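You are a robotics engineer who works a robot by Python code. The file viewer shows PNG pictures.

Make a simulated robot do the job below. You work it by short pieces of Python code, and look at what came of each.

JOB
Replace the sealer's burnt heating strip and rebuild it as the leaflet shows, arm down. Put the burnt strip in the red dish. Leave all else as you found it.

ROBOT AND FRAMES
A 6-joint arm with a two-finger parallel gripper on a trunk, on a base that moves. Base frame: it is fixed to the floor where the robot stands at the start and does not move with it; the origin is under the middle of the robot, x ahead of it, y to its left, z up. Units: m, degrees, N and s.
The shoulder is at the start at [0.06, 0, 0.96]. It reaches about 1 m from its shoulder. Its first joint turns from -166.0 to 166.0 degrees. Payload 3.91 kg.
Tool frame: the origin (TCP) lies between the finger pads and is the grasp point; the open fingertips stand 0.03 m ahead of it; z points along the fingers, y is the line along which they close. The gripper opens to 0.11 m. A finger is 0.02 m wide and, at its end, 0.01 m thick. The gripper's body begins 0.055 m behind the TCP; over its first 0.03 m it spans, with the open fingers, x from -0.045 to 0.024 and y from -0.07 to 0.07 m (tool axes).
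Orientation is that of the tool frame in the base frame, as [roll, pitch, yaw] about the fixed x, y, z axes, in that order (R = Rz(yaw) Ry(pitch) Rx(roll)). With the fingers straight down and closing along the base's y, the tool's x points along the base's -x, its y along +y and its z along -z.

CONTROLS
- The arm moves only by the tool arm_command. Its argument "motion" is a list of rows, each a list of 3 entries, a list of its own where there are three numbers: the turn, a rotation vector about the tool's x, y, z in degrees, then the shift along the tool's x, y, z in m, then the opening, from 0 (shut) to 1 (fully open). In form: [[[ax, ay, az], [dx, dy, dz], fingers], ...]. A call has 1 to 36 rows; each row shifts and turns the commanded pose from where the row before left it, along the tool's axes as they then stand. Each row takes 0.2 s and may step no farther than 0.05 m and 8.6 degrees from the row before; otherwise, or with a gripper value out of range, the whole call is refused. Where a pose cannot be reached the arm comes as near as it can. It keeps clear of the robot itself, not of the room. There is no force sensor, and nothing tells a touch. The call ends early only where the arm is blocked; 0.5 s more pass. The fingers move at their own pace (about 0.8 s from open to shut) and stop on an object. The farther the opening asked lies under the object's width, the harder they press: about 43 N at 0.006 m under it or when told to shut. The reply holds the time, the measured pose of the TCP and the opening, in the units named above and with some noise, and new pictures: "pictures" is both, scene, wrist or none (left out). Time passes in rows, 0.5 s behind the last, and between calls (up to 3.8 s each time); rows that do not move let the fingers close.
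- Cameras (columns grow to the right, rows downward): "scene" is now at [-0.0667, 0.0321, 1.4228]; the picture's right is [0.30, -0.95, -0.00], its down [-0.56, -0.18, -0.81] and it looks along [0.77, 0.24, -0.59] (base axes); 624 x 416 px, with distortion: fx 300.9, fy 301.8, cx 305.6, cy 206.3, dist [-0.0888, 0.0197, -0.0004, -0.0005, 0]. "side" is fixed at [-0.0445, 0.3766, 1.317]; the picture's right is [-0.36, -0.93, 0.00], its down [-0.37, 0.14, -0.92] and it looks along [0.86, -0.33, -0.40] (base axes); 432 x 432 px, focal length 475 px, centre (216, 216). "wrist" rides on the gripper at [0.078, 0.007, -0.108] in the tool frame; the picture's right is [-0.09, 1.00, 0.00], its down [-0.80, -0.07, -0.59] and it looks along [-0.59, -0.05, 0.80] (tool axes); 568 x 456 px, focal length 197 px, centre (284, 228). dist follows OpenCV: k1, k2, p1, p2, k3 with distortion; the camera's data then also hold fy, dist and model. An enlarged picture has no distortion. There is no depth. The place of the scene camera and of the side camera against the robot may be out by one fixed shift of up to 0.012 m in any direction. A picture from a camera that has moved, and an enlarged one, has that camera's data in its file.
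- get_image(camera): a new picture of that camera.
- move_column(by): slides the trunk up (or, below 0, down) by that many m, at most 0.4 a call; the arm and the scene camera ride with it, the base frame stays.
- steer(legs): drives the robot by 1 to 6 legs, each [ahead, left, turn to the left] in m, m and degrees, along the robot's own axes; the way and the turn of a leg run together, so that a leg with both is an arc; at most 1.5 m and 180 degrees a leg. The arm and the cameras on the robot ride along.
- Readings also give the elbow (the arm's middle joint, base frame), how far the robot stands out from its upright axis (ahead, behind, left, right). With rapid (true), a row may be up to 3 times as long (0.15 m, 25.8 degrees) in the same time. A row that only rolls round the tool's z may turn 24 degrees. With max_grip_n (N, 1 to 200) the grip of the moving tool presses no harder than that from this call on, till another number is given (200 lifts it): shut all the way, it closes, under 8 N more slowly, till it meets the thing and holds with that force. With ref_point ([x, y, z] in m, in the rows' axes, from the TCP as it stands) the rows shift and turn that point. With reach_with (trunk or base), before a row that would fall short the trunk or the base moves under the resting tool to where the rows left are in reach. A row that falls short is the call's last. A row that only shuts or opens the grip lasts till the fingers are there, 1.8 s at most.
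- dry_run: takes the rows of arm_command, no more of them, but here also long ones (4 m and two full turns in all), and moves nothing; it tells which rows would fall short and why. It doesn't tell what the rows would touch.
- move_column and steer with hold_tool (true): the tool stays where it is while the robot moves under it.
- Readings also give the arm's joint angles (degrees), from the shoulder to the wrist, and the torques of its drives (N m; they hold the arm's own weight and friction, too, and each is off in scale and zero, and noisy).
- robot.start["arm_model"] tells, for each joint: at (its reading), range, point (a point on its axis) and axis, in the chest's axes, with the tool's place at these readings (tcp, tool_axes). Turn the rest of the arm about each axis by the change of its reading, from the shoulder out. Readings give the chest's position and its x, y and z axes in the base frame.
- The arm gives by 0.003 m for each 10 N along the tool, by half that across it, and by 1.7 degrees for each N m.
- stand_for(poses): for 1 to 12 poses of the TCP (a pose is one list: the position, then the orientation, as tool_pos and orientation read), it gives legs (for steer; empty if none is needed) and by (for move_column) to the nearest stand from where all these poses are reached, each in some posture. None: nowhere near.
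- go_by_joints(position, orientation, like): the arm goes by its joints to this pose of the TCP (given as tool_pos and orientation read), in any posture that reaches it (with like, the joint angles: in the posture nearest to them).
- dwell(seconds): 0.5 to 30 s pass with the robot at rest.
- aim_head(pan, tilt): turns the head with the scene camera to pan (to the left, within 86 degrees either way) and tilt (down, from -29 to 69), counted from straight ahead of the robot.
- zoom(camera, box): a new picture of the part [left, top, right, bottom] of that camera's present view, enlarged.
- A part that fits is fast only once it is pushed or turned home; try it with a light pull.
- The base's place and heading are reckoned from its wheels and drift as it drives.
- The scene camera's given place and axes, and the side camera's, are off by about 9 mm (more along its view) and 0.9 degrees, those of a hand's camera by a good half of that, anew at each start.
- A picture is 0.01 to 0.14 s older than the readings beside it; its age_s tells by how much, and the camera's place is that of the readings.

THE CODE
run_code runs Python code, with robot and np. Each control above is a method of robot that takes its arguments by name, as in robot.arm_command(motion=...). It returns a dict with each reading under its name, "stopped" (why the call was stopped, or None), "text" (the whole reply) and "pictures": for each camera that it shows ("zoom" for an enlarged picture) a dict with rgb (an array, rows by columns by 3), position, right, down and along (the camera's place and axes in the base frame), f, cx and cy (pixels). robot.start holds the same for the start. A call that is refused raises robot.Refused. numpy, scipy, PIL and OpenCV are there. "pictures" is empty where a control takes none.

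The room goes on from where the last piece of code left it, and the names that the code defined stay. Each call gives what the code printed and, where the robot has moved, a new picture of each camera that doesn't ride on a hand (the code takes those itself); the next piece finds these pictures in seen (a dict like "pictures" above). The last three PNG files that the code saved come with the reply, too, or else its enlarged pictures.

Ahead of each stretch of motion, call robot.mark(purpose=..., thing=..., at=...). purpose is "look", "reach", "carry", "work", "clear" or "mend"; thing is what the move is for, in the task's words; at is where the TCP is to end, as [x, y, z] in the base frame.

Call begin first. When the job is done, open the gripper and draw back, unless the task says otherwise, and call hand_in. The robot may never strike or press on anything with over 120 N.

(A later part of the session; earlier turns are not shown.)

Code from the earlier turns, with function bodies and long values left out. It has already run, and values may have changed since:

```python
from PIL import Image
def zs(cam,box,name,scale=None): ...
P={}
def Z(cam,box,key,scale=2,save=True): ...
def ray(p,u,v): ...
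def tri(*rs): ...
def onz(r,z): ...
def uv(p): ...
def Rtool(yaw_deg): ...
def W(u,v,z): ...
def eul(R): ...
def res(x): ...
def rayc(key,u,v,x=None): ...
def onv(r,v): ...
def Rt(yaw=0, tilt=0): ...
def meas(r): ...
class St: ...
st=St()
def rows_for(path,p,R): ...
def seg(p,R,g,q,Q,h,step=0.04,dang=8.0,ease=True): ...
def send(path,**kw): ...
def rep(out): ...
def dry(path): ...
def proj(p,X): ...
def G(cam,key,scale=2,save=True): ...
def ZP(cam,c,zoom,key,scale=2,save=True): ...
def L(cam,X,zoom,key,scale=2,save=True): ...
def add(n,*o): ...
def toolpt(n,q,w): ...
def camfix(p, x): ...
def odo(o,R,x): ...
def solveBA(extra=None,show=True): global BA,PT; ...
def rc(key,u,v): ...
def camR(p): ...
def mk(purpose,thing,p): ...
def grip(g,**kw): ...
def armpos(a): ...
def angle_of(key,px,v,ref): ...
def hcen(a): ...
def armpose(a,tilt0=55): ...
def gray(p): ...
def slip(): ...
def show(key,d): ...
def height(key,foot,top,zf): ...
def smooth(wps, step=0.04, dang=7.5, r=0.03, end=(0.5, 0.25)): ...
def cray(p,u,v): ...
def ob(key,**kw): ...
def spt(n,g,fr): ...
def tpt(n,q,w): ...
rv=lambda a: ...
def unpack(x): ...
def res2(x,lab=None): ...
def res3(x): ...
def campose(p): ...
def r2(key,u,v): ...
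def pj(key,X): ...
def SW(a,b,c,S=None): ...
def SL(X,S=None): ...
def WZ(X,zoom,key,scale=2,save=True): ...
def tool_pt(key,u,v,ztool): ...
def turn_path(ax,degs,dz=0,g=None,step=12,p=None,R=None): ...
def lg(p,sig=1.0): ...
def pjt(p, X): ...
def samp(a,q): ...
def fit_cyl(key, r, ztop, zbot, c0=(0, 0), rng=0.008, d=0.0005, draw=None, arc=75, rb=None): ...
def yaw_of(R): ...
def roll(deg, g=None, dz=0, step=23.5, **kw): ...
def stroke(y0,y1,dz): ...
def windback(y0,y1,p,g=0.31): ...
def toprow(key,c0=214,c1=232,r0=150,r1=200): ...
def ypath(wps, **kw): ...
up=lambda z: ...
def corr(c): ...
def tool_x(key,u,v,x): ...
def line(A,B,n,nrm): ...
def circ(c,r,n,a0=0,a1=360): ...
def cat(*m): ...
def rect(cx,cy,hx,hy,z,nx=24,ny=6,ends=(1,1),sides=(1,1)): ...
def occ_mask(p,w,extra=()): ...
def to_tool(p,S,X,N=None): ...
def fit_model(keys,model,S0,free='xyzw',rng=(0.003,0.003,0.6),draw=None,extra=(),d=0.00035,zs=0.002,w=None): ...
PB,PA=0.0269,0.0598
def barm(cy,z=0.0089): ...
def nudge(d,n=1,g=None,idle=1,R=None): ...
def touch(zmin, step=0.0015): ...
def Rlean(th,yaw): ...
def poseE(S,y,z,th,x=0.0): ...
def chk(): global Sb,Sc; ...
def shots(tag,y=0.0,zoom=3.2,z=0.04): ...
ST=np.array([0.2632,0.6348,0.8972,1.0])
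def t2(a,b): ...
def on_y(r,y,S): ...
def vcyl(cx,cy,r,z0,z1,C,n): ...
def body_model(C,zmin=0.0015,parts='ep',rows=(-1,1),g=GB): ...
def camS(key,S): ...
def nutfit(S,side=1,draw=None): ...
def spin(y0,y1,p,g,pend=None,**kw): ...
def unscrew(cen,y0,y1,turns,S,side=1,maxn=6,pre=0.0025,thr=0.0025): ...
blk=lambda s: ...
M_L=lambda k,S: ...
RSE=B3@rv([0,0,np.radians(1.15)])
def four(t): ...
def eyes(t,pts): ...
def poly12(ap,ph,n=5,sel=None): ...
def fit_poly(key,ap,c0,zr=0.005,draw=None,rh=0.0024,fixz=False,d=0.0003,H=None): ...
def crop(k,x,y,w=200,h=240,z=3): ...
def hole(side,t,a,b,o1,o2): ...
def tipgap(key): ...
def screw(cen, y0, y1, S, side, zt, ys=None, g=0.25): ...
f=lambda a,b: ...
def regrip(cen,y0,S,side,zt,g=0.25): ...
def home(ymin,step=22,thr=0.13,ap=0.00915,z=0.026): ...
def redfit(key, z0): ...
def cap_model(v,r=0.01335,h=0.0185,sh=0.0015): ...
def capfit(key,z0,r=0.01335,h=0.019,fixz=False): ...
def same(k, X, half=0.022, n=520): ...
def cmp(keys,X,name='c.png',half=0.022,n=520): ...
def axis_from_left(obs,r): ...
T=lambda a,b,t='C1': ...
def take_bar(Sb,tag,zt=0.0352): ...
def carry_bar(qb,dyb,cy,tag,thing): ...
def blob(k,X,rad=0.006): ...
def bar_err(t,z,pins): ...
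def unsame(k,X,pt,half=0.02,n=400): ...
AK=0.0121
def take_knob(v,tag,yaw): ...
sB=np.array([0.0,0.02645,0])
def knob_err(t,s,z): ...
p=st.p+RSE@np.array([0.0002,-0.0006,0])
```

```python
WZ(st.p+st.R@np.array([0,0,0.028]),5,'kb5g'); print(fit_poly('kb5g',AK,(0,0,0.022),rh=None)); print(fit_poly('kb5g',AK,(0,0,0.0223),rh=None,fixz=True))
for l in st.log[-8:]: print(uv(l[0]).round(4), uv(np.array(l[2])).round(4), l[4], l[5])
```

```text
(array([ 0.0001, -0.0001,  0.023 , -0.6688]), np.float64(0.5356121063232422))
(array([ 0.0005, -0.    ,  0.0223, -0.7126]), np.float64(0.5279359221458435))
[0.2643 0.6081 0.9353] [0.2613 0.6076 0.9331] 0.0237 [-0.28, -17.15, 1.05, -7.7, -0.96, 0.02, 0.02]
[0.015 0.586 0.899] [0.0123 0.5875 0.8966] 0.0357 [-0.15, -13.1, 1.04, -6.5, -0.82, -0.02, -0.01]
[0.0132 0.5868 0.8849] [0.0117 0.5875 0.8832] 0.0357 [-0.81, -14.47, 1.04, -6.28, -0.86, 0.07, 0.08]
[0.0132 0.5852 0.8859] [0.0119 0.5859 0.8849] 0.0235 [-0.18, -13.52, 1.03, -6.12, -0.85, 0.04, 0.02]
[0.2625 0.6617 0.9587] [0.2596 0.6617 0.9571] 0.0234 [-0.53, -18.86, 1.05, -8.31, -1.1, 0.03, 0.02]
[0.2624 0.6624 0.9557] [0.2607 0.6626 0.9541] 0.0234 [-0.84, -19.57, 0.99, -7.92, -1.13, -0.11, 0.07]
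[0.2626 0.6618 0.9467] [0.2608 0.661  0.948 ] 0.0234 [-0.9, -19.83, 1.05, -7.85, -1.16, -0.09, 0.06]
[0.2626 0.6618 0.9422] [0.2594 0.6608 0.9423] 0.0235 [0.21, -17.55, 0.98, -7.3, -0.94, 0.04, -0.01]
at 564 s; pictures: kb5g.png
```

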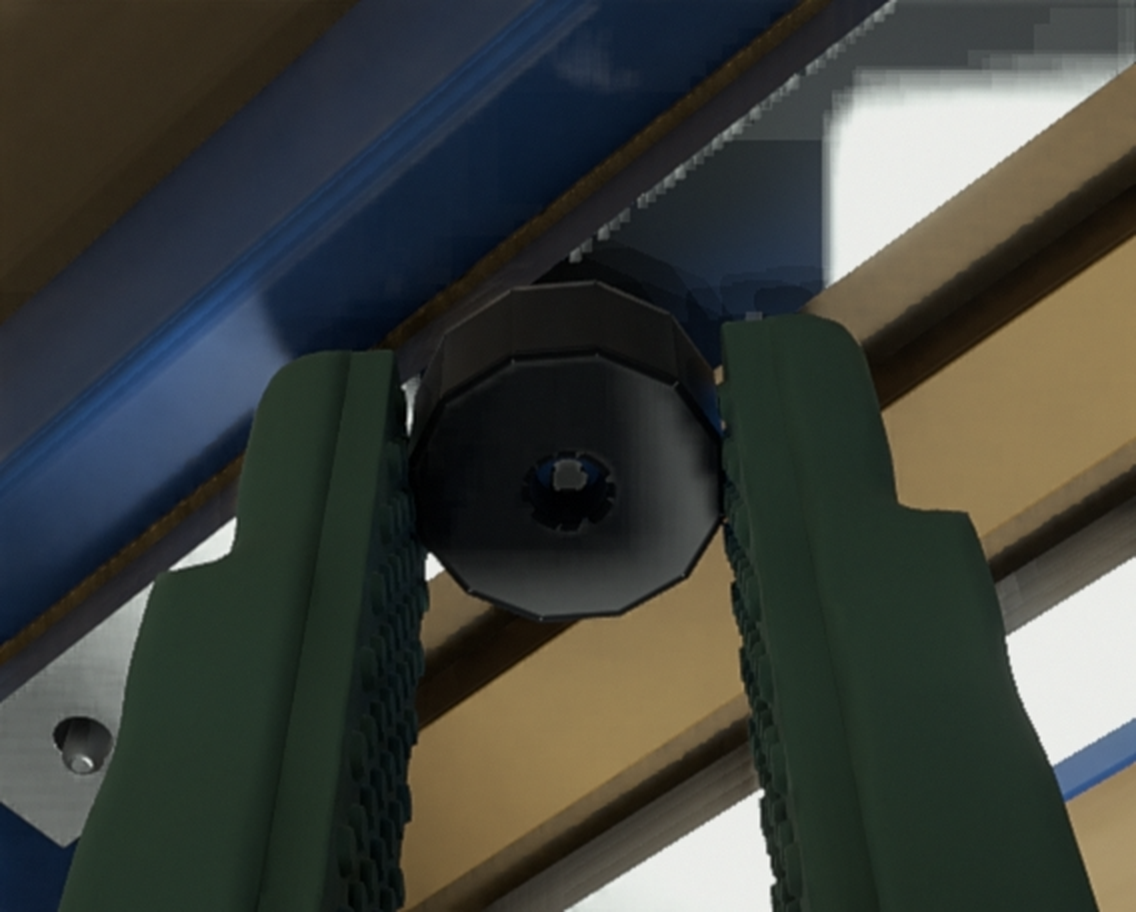

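```python
p=st.p+up(-0.0007)
mk('work','back black knob',p)
spin(236,-94,p,0); st.yaw=-94
d=knob_err('kb6',(-0.0003,0.0267),0.0255)
WZ(st.p+st.R@np.array([0,0,0.028]),5,'kb6g'); print(fit_poly('kb6g',AK,(0,0,0.022),rh=None))
```

```text
t 567.6 uvz [0.2592 0.6611 0.9424] err mm [-3.4 -0.7  0.9] deg [-0.21 -0.09  0.31] w 0.0234 tq [-1.31, -17.21, 1.05, -7.66, -0.7, -0.58, 0.04] chest 0.9602
[405.3 375.8] [550.4 403.3] [-0.14 -1.83 26.7 ] [0.0006, 0.0006]
(array([-0.0027, -0.0001,  0.0269,  0.7439]), np.float64(0.5202749967575073))
at 568 s; pictures: scene, side, c.png, kb6g.png
```

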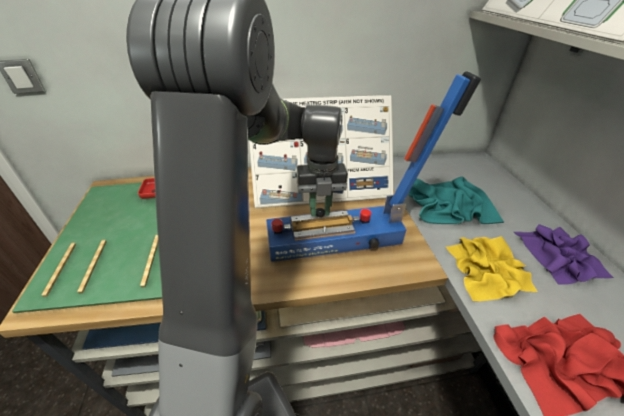

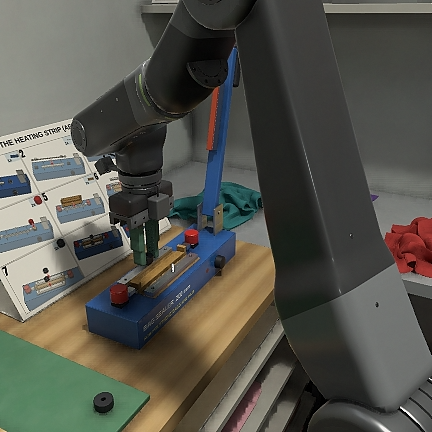

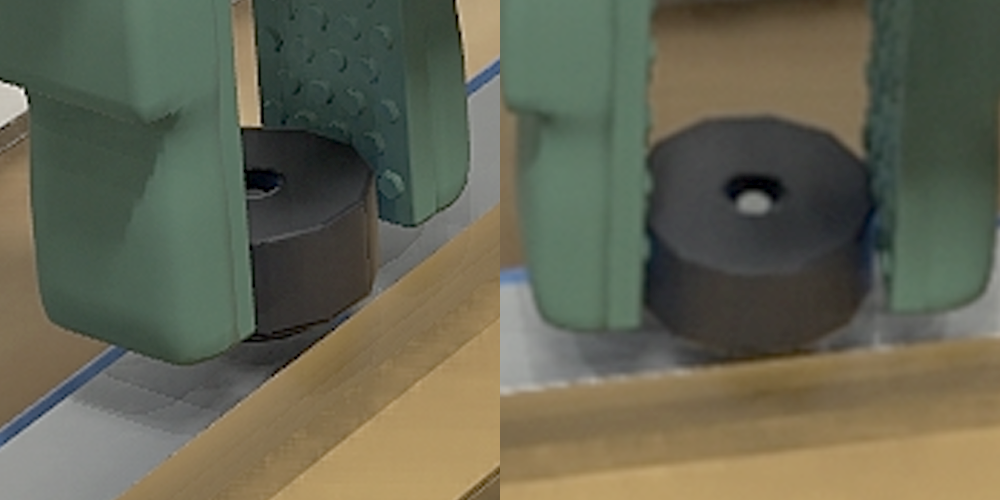

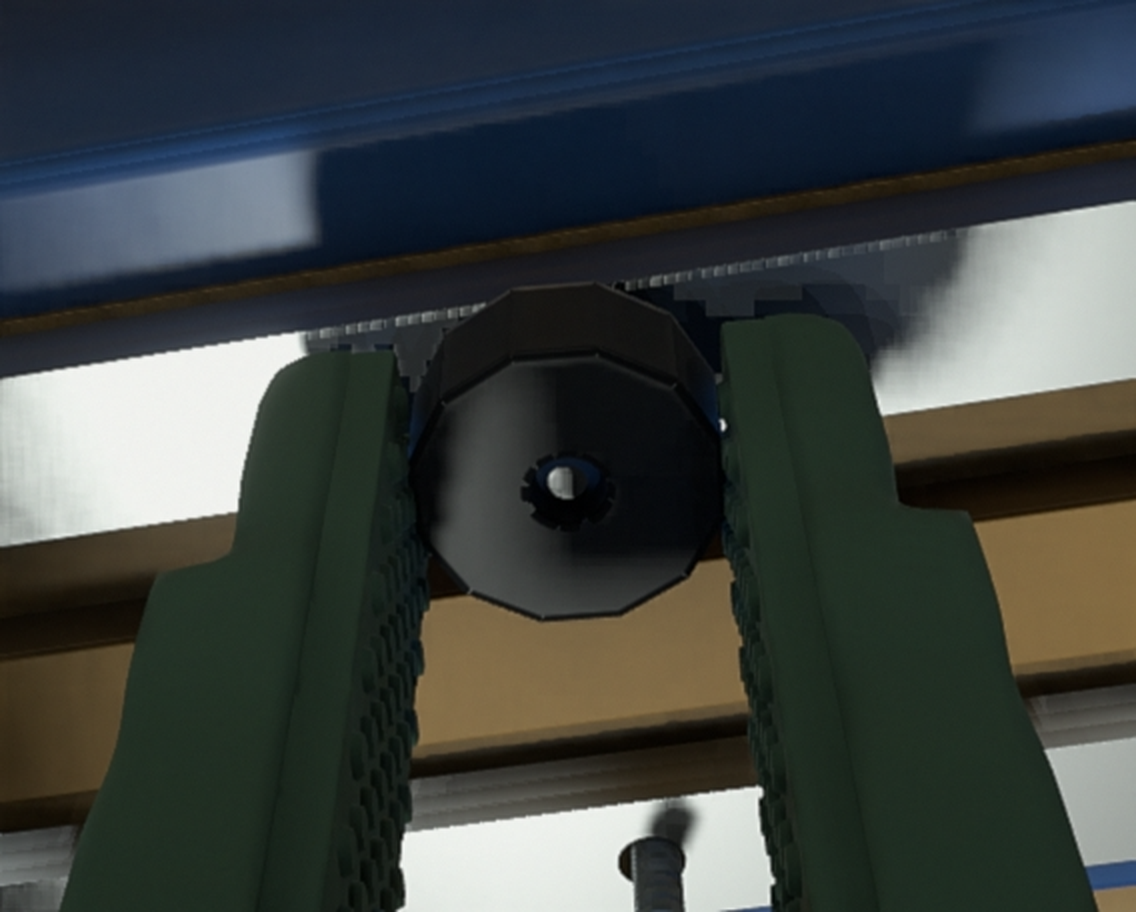

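```python
X=SW(-0.0003,0.0267,0.02,ST)
ims=[np.hstack([(np.clip(same(k+t,X,0.018,500)/255.,0,1)**0.6*255).astype(np.uint8) for t in ('kb5','kb6')]) for k in ('sd','sc')]
Image.fromarray(np.vstack(ims)).save('c.png')
```

```text
at 568 s; pictures: c.png
```

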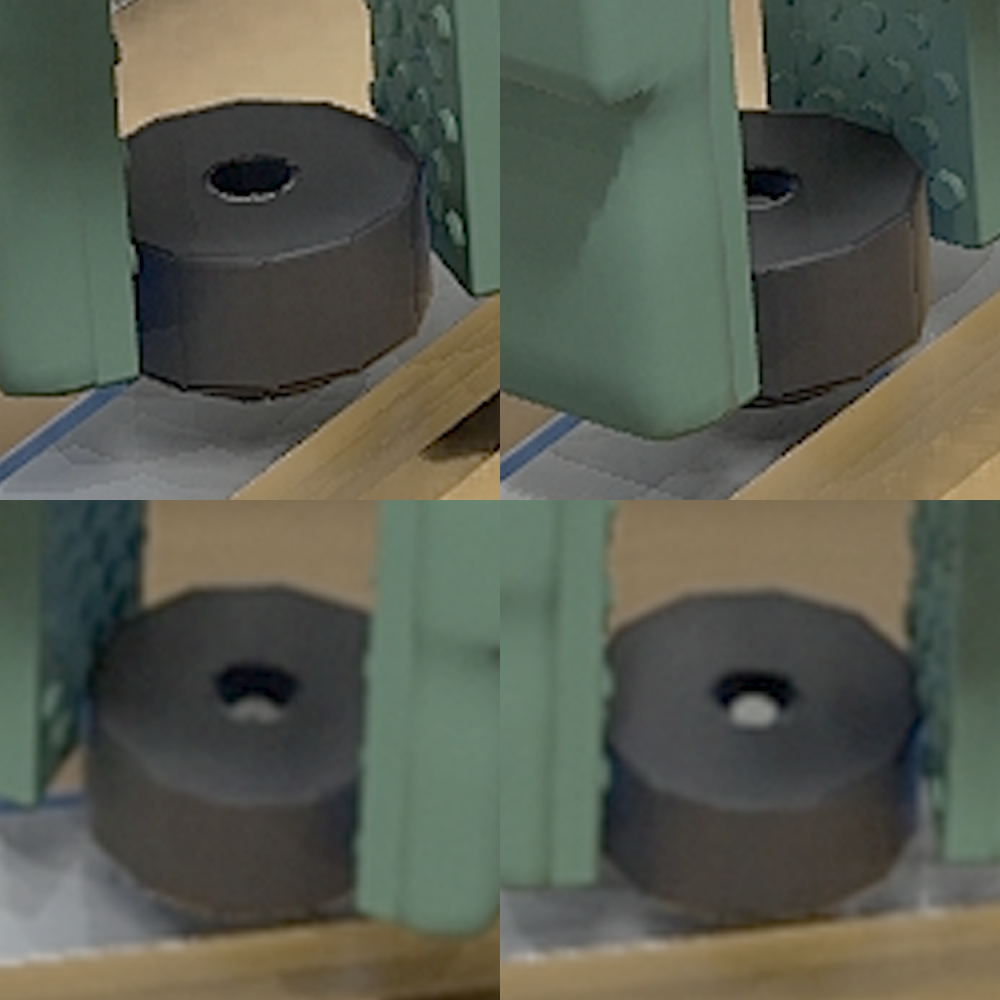

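```python
def kstroke(y0,y1,p,tag,s):
    windback(st.yaw,y0,p,0.31); st.yaw=y0
    grip(0,max_grip_n=18)
    spin(y0,y1,p+up(-0.0005),0); st.yaw=y1
    L('side',SW(0,np.sign(s[1])*PB,0.025),6,'sd'+tag,save=False);L('scene',SW(0,np.sign(s[1])*PB,0.025),6,'sc'+tag,save=False)
    WZ(st.p+st.R@np.array([0,0,0.028]),5,tag+'g',save=False); print(fit_poly(tag+'g',AK,(0,0,0.0225),rh=None,fixz=True))
p=W(0.2622,0.6620,0.9430)
mk('work','back black knob',p)
kstroke(236,-94,p,'kb7',(0,0.027))
ims=[np.hstack([(np.clip(same(k+t,X,0.018,500)/255.,0,1)**0.6*255).astype(np.uint8) for t in ('kb6','kb7')]) for k in ('sd','sc')]
Image.fromarray(np.vstack(ims)).save('c.png')
```

```text
t 568.4 uvz [0.2612 0.6624 0.9414] err mm [-1.4  0.6 -0.1] deg [ 0.09 -0.11  0.01] w 0.0335 tq [-0.68, -19.41, 1.03, -7.7, -1.06, -0.04, 0.06] chest 0.9601
t 572.0 uvz [0.2614 0.6628 0.9419] err mm [-0.8  0.8 -1.1] deg [-0.36  0.    0.11] w 0.0335 tq [-0.5, -19.68, 1.02, -8.04, -1.03, 0.07, 0.05] chest 0.9602
t 573.1 uvz [0.2606 0.6623 0.9413] err mm [-1.6  0.3 -1.7] deg [ 0.14  0.03 -0.19] w 0.0236 tq [-1.16, -17.85, 1.02, -7.5, -0.68, 0.19, 0.08] chest 0.9602
t 576.7 uvz [0.2607 0.6624 0.9407] err mm [-1.5  0.4 -1.8] deg [-0.1   0.01 -0.29] w 0.0236 tq [0.31, -19.85, 0.95, -6.94, -1.48, 0.41, 0.02] chest 0.9602
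(array([-0.0008, -0.0001,  0.0225,  0.4581]), np.float64(0.4892716109752655))
at 577 s; pictures: scene, side, c.png
```

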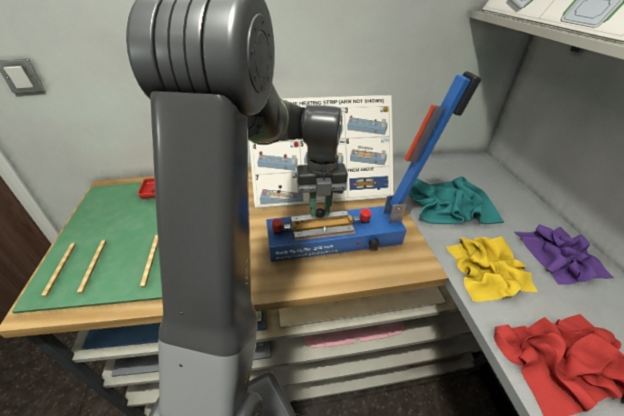

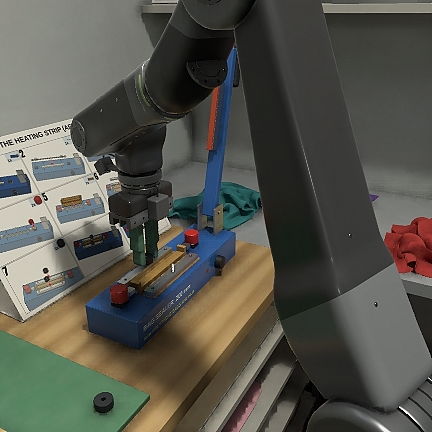

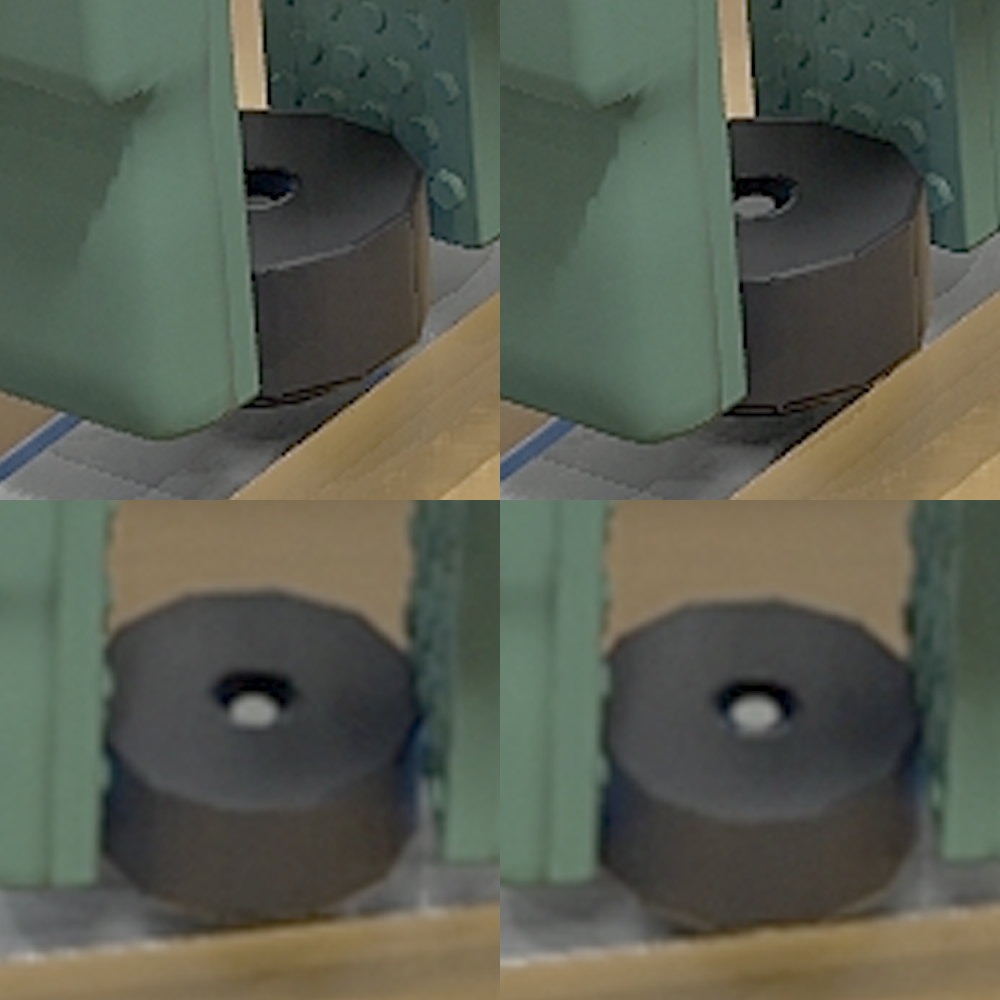

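```python
p=W(0.2624,0.6620,0.9420)
mk('work','back black knob',p)
kstroke(236,-94,p,'kb8',(0,0.027))
ims=[np.hstack([(np.clip(same(k+t,X,0.018,500)/255.,0,1)**0.6*255).astype(np.uint8) for t in ('kb7','kb8')]) for k in ('sd','sc')]
Image.fromarray(np.vstack(ims)).save('c.png')
```

```text
t 577.4 uvz [0.2609 0.6617 0.9418] err mm [-1.3 -0.3 -0.7] deg [-0.1   0.01  0.01] w 0.0335 tq [-0.69, -18.84, 0.98, -7.85, -1.13, -0.09, 0.0] chest 0.9602
t 581.3 uvz [0.2602 0.663  0.94  ] err mm [-2.2  1.  -2. ] deg [-0.22  0.03  0.01] w 0.0335 tq [-0.02, -18.73, 0.97, -8.19, -1.0, 0.06, 0.02] chest 0.9602
t 582.4 uvz [0.2614 0.6626 0.9411] err mm [-1.   0.6 -0.9] deg [-0.14 -0.03  0.01] w 0.0238 tq [-2.64, -19.61, 1.06, -7.74, -0.27, 0.28, 0.08] chest 0.9602
t 586.0 uvz [0.2605 0.6625 0.9394] err mm [-1.9  0.5 -2.1] deg [ 0.19 -0.11 -0.19] w 0.0237 tq [-1.32, -19.67, 1.0, -6.72, -0.66, 0.87, 0.0] chest 0.9613
(array([-0.0012, -0.    ,  0.0225, -1.0718]), np.float64(0.47636908292770386))
at 586 s; pictures: scene, side, c.png
```

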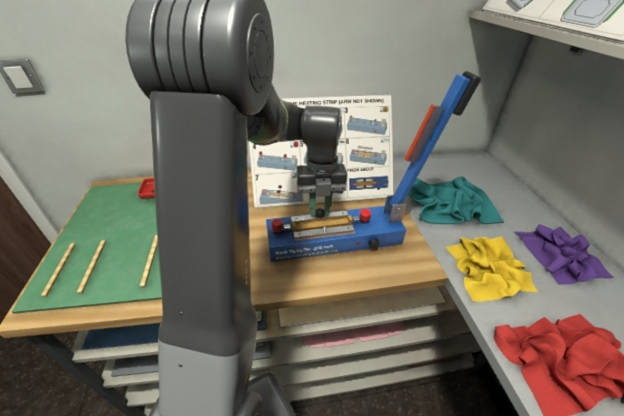

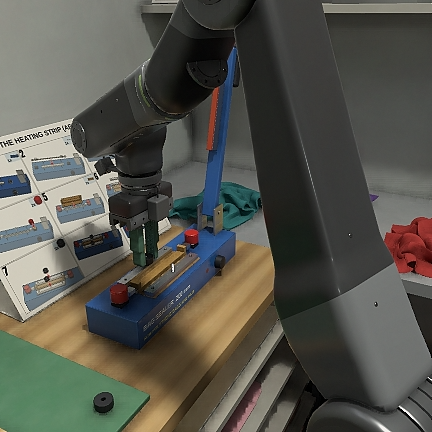

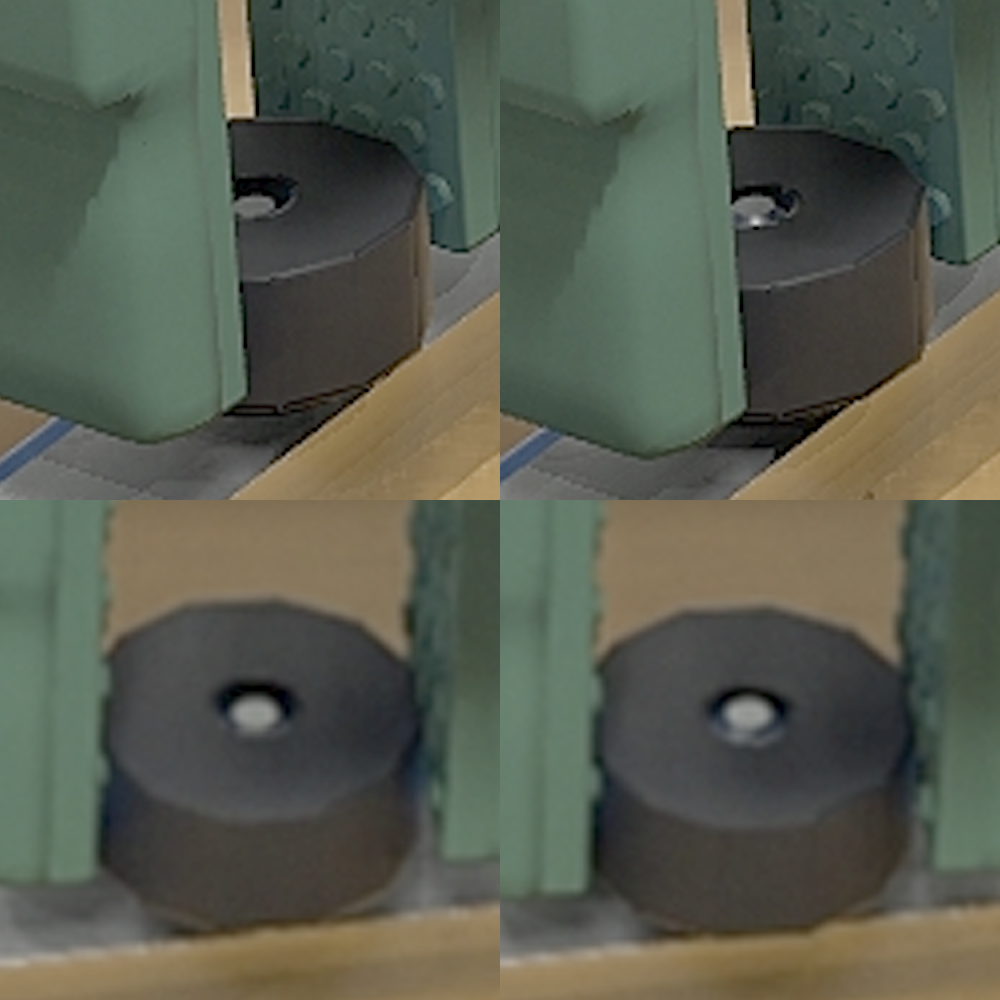

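```python
print([k for k in P if k.startswith('d')])
cmp(['dk0','sdkb8'],X,half=0.03,n=640)
```

```text
['dB1', 'dD1', 'dE1', 'dF1', 'dF2', 'dk0', 'dk1', 'dk2', 'dk3', 'dk4', 'dk5', 'dG1', 'dH1', 'dN1', 'dN2', 'dH2', 'dH3', 'dH4']
at 586 s; pictures: c.png
```

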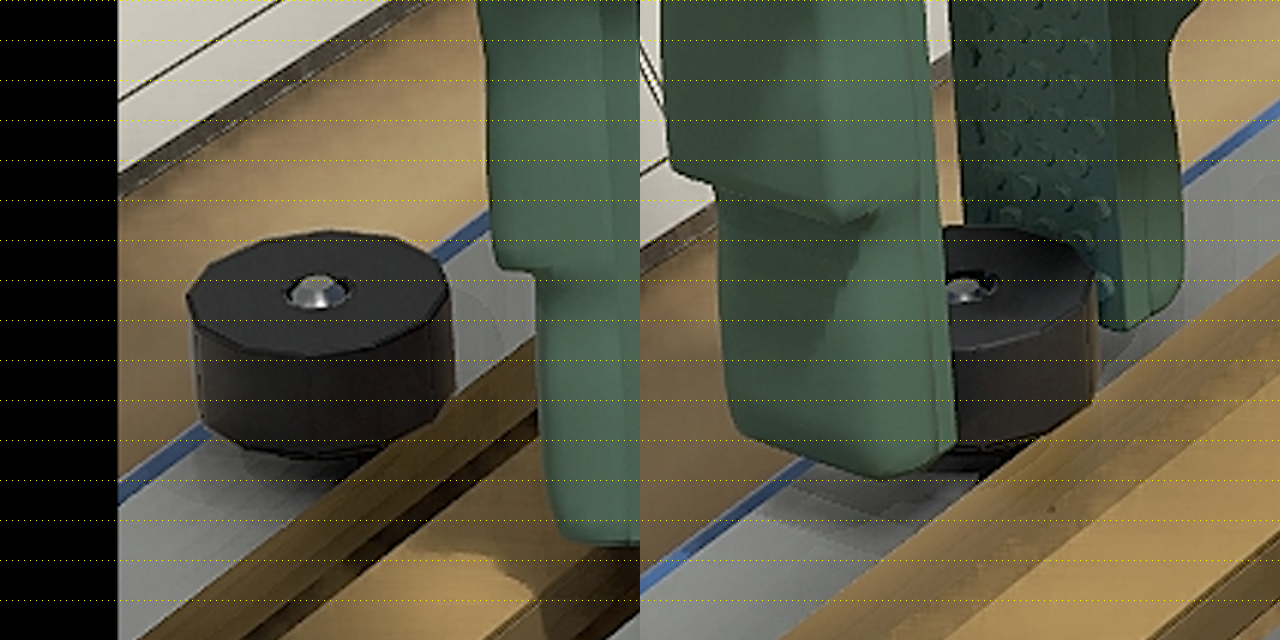

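```python
p=W(0.2626,0.6616,0.9413)
mk('work','back black knob',p)
kstroke(236,-94,p,'kb9',(0,0.027))
cmp(['dk0','sdkb9'],X,half=0.03,n=640)
```

```text
t 586.7 uvz [0.2589 0.6619 0.9418] err mm [-3.5 -0.1  0.3] deg [ 0.09 -0.11 -0.29] w 0.0336 tq [0.07, -18.61, 1.02, -8.31, -1.02, 0.06, 0.0] chest 0.96
t 590.4 uvz [0.2605 0.6605 0.9402] err mm [-2.1 -1.1 -1.1] deg [-0.22  0.03  0.21] w 0.0336 tq [-0.69, -18.92, 1.05, -8.13, -1.1, 0.02, 0.05] chest 0.96
t 591.5 uvz [0.2591 0.6607 0.9417] err mm [-3.5 -0.9  0.4] deg [ 0.06  0.08 -0.09] w 0.0235 tq [0.37, -19.55, 1.08, -8.19, -1.67, -0.22, 0.09] chest 0.96
t 595.1 uvz [0.2595 0.6613 0.9394] err mm [-3.1 -0.3 -1.4] deg [-0.21 -0.19 -0.09] w 0.0235 tq [-2.62, -21.05, 0.97, -9.21, -0.32, -0.5, 0.03] chest 0.9599
(array([ 0.0005, -0.    ,  0.0225, -1.6508]), np.float64(0.4776131212711334))
at 595 s; pictures: scene, side, c.png
```

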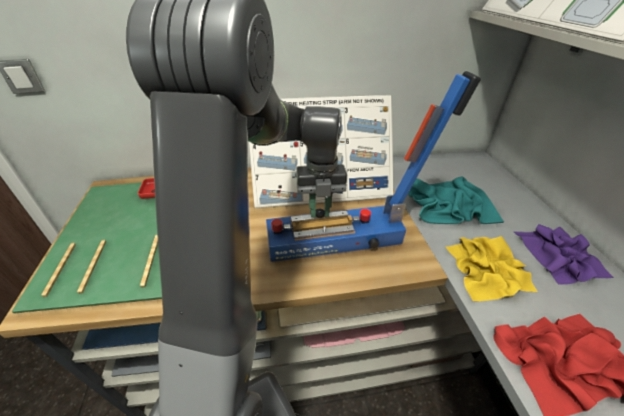

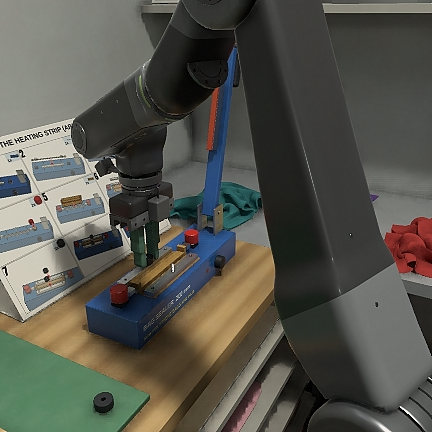

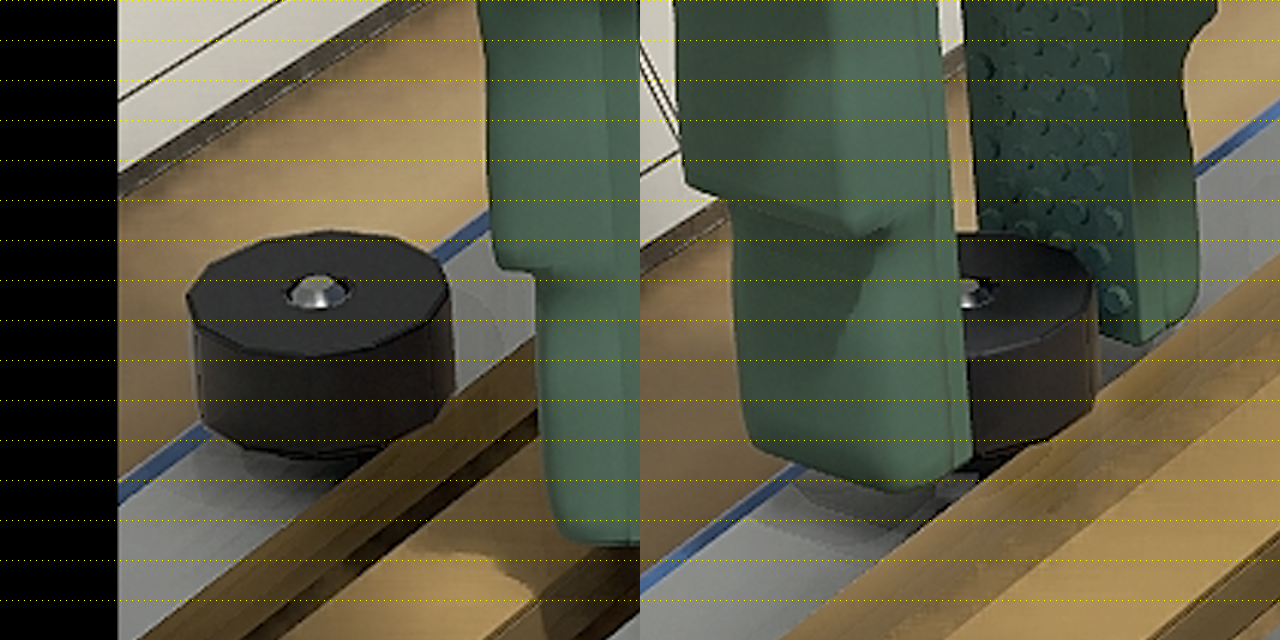

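```python
p=W(0.2624,0.6619,0.9405)
mk('work','back black knob',p)
windback(-94,146,p,0.31); st.yaw=146
grip(0,max_grip_n=18)
print(home(-94,ap=AK,z=0.0225))
L('side',SW(0,PB,0.025),6,'sdkb10',save=False)
cmp(['dk0','sdkb10'],X,half=0.03,n=640)
```

```text
t 595.9 uvz [0.2588 0.6625 0.94  ] err mm [-3.8  0.9 -0.8] deg [-0.31 -0.18 -0.19] w 0.0338 tq [-0.5, -18.83, 1.02, -7.68, -1.01, -0.12, -0.01] chest 0.96
t 598.7 uvz [0.2593 0.6637 0.939 ] err mm [-3.1  1.8 -1.5] deg [-0.3   0.09 -0.09] w 0.0338 tq [-0.8, -19.19, 0.96, -8.07, -1.05, 0.07, 0.07] chest 0.96
t 599.8 uvz [0.2598 0.6621 0.9386] err mm [-2.6  0.2 -1.9] deg [-0.11  0.19  0.01] w 0.0232 tq [0.44, -19.18, 1.12, -8.48, -1.57, -0.13, 0.07] chest 0.96
t 600.7 uvz [0.2599 0.6624 0.9385] err mm [-2.5  0.5 -2. ] deg [-0.25 -0.17 -0.29] w 0.0232 tq [-0.54, -18.23, 1.06, -6.41, -0.5, 0.76, 0.07] chest 0.96
== turned 22 J7 0.07 phase -0.9 w 0.0232
t 601.4 uvz [0.2604 0.6632 0.9396] err mm [-2.   1.3 -0.9] deg [-0.15 -0.24 -0.09] w 0.0232 tq [-1.19, -19.55, 1.03, -6.61, -0.67, 0.72, 0.09] chest 0.9602
== turned 44 J7 0.09 phase -0.1 w 0.0232
t 602.3 uvz [0.2609 0.6632 0.9396] err mm [-1.5  1.3 -0.9] deg [-0.13 -0.18 -0.39] w 0.0232 tq [-0.7, -18.46, 1.03, -6.22, -0.33, 0.77, 0.07] chest 0.9603
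== turned 66 J7 0.07 phase -0.5 w 0.0232
t 603.0 uvz [0.2602 0.6622 0.9396] err mm [-2.2  0.3 -0.9] deg [-0.14 -0.03 -0.19] w 0.0232 tq [-1.04, -19.74, 1.04, -6.85, -0.52, 0.76, 0.1] chest 0.9603
== turned 88 J7 0.1 phase -0.9 w 0.0232
t 603.9 uvz [0.2605 0.6618 0.9396] err mm [-1.9 -0.1 -0.9] deg [-0.02 -0.14 -0.29] w 0.0232 tq [-1.11, -19.74, 1.04, -6.72, -0.75, 0.79, 0.06] chest 0.9603
== turned 110 J7 0.06 phase -1.8 w 0.0232
t 604.6 uvz [0.2609 0.6618 0.9387] err mm [-1.5 -0.1 -1.8] deg [-0.12 -0.34  0.21] w 0.0233 tq [-2.79, -20.03, 1.07, -7.54, -0.04, 0.26, 0.13] chest 0.9603
== turned 132 J7 0.13 phase -6.1 w 0.0233
True
at 605 s; pictures: scene, side, c.png
```

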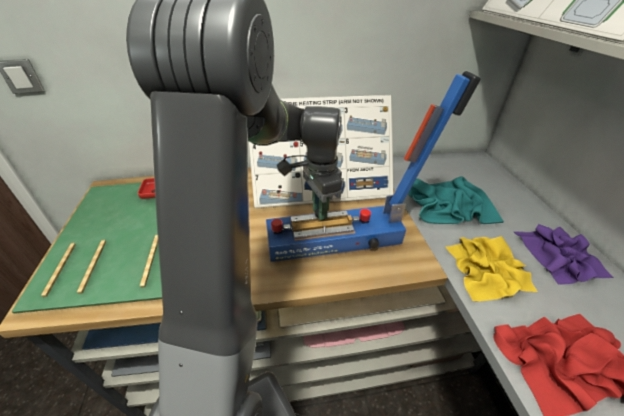

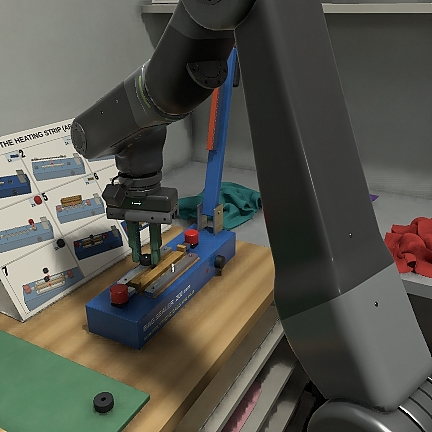

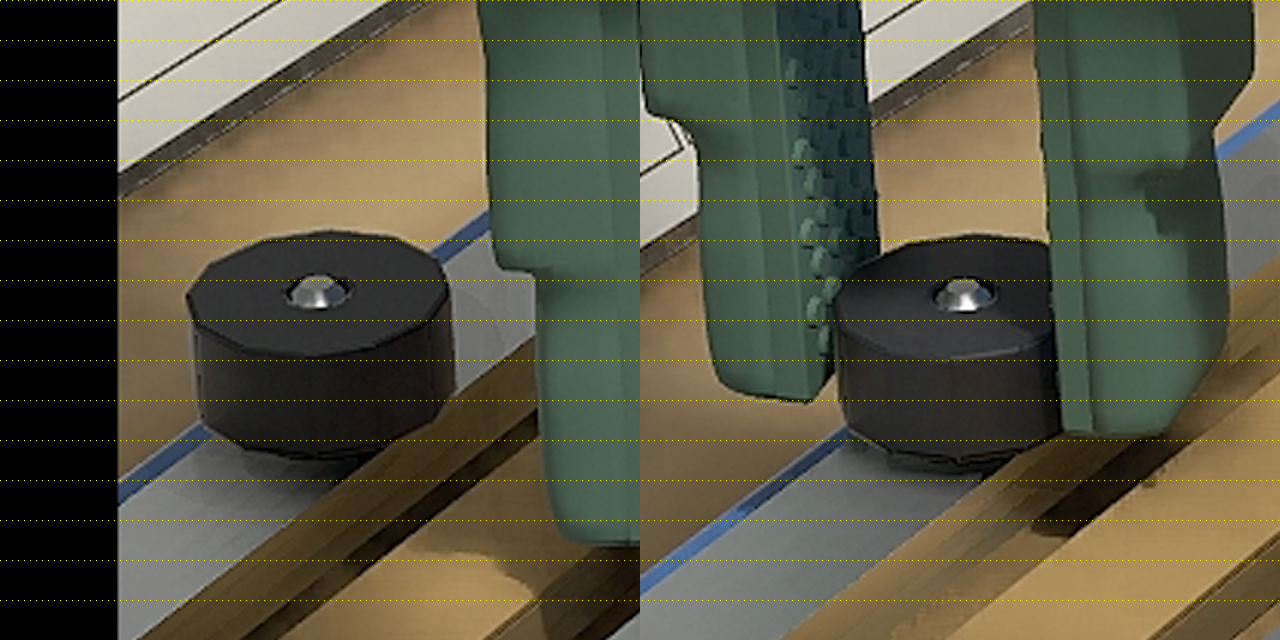

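```python
print(home(st.yaw-22,ap=AK,z=0.0225))
L('side',SW(0,PB,0.025),6,'sdkb11',save=False)
cmp(['sdkb10','sdkb11'],X,half=0.022,n=640)
WZ(st.p+st.R@np.array([0,0,0.028]),5,'kb11g')
```

```text
t 605.4 uvz [0.2606 0.6629 0.9393] err mm [-1.8  1.  -1.2] deg [-0.13 -0.18  0.21] w 0.0242 tq [0.09, -19.48, 1.0, -9.13, -1.06, -0.53, 0.18] chest 0.9604
== turned 22 J7 0.18 phase -12.4 w 0.0242
True
at 605 s; pictures: scene, side, c.png, kb11g.png
```

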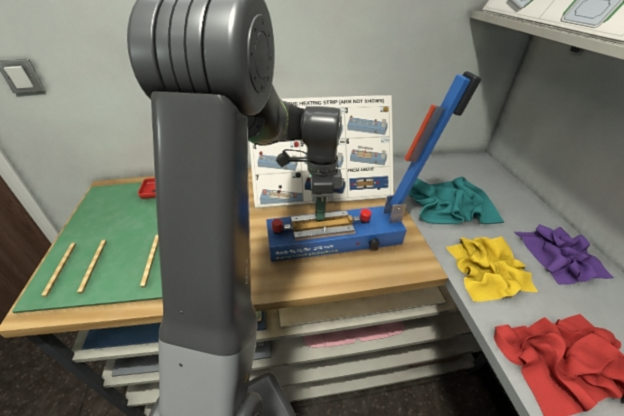

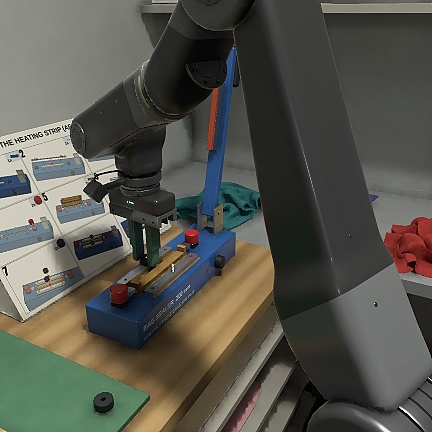

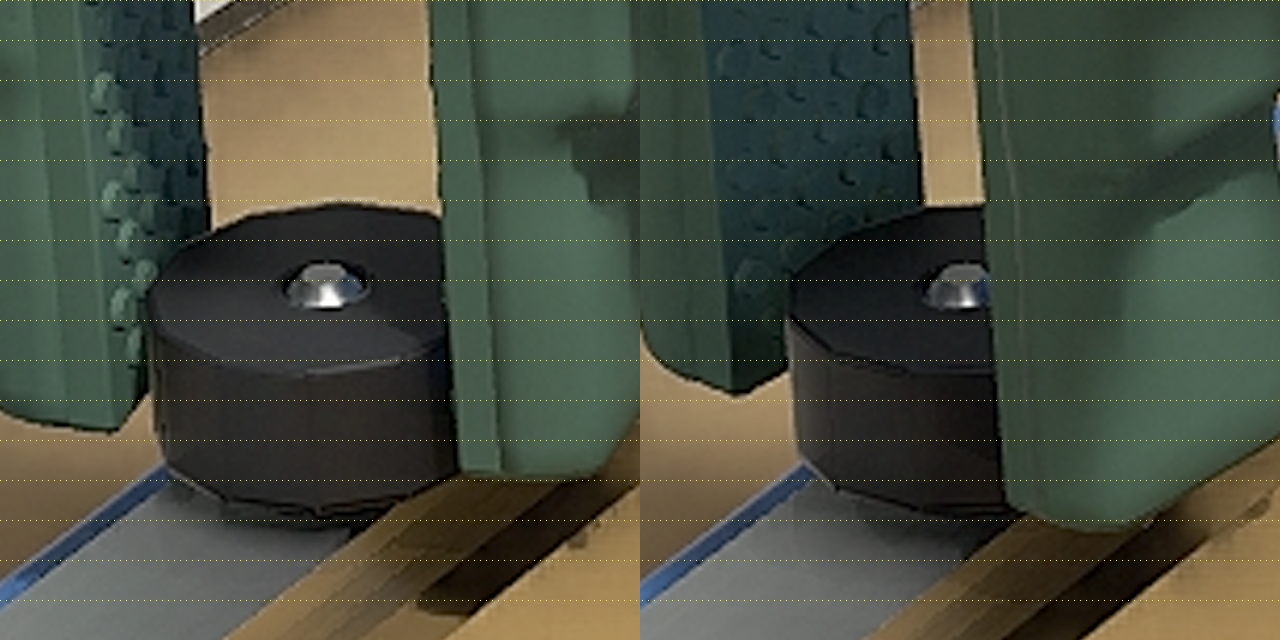

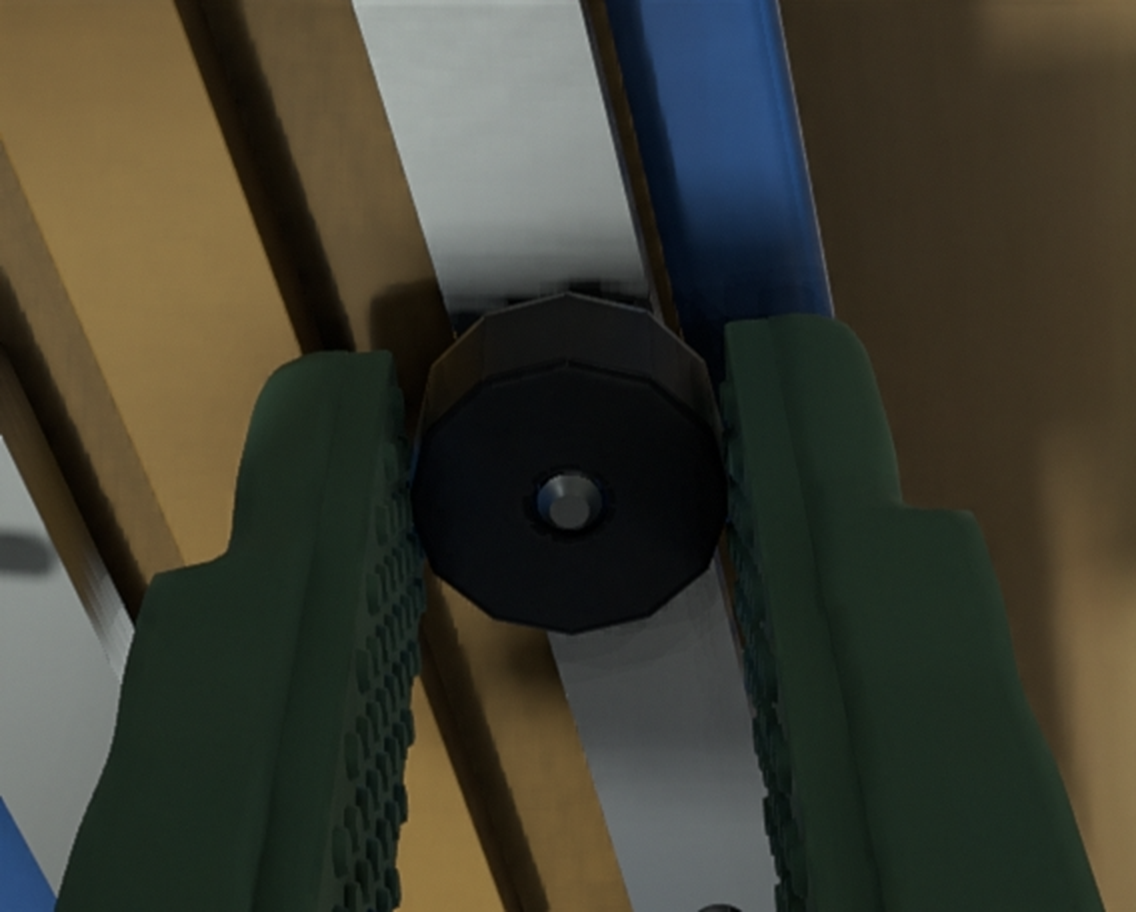

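```python
print(home(st.yaw-16,step=16,ap=AK,z=0.0225))
L('side',SW(0,PB,0.025),6,'sdkb12',save=False)
cmp(['sdkb11','sdkb12'],X,half=0.022,n=640)
WZ(st.p+st.R@np.array([0,0,0.028]),5,'kb12g')
```

```text
t 606.1 uvz [0.2603 0.6632 0.9395] err mm [-2.1  1.3 -1. ] deg [-0.31  0.03 -0.19] w 0.0233 tq [-0.59, -19.47, 1.02, -8.07, -1.0, -0.22, 0.05] chest 0.9604
== turned 16 J7 0.05 phase 5.2 w 0.0233
False
at 606 s; pictures: scene, side, c.png, kb12g.png
```

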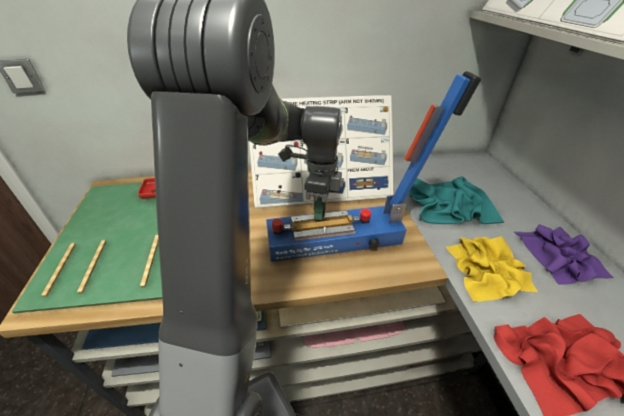

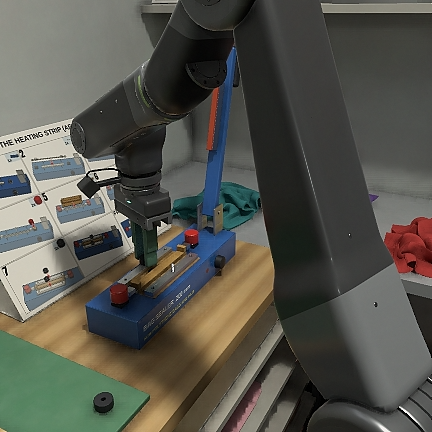

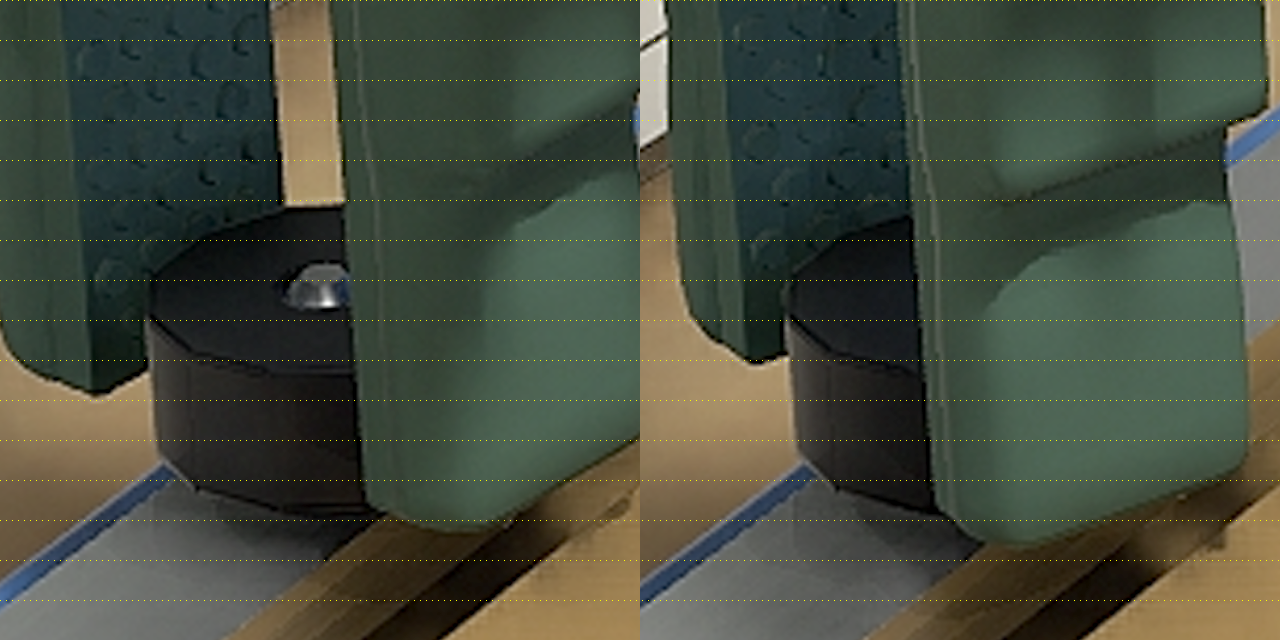

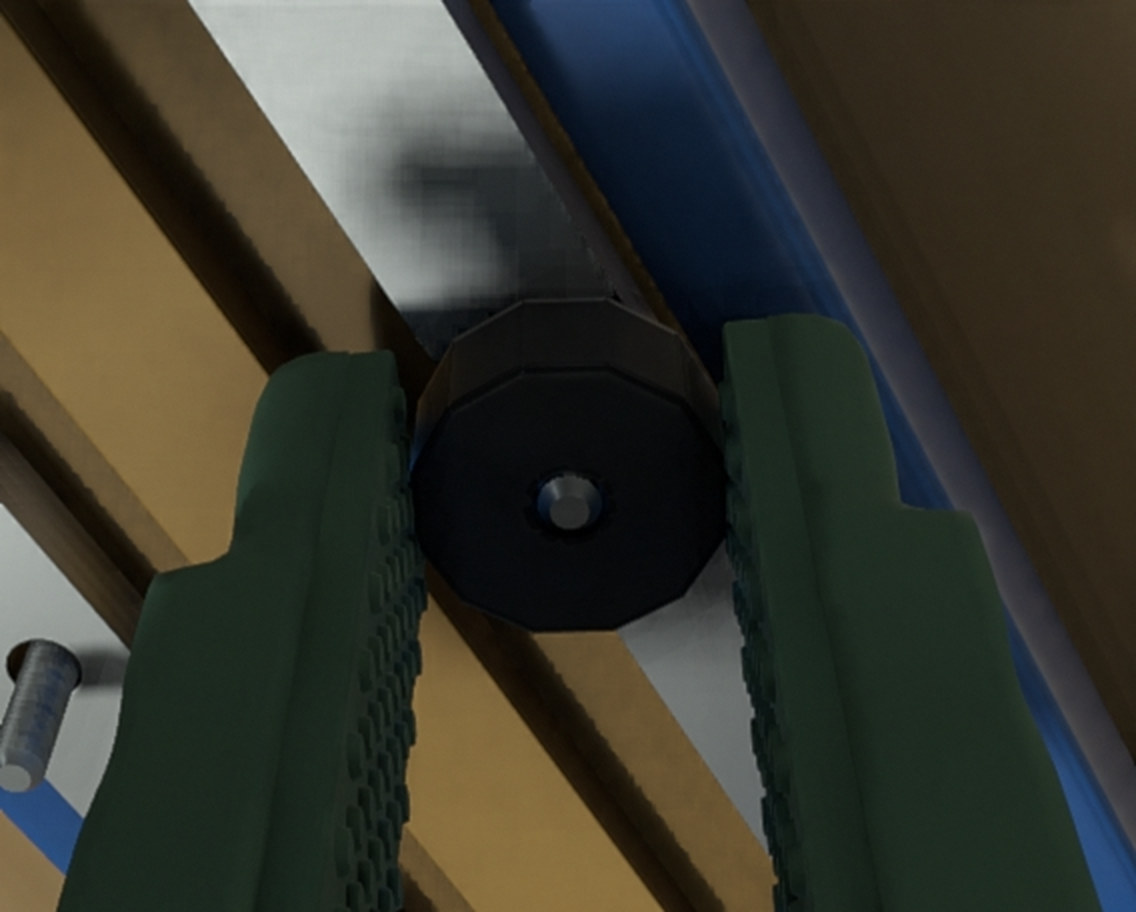

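```python
p0=st.p.copy()
mk('clear','back black knob',p0+up(0.024))
grip(0.32)
ph=W(0.0135,0.55,0.899)
mk('reach','front black knob',ph)
path=ypath([(p0+up(0.026),st.yaw,0.33),(W(0.09,0.575,0.966),80,0.33),(W(0.0135,0.55,0.93),120,0.33),(ph,120,0.33)],r=[0.012,0.05,0.015])
print(len(path)); dry(path)
send(path+[path[-1]])
WZ(st.p+st.R@np.array([0,0,0.036]),5,'kF1'); v,s=fit_poly('kF1',AK,(0,0,0.035),rh=None,draw='c.png'); print(v,s)
```

```text
t 606.8 uvz [0.261  0.663  0.9397] err mm [-1.4  1.1 -0.8] deg [ 0.09 -0.04 -0.19] w 0.0357 tq [-0.83, -19.57, 1.1, -8.03, -0.97, 0.09, 0.06] chest 0.9604
23
every row is in reach
t 612.5 uvz [0.0109 0.5492 0.8989] err mm [-2.6 -0.8 -0.1] deg [-0.17 -0.1  -0.29] w 0.0357 tq [0.08, -11.21, 0.92, -6.28, -0.86, -0.07, -0.01] chest 0.9598
[-0.0022 -0.0031  0.038   0.8628] 0.417972207069397
at 613 s; pictures: scene, side, kF1.png, c.png
```

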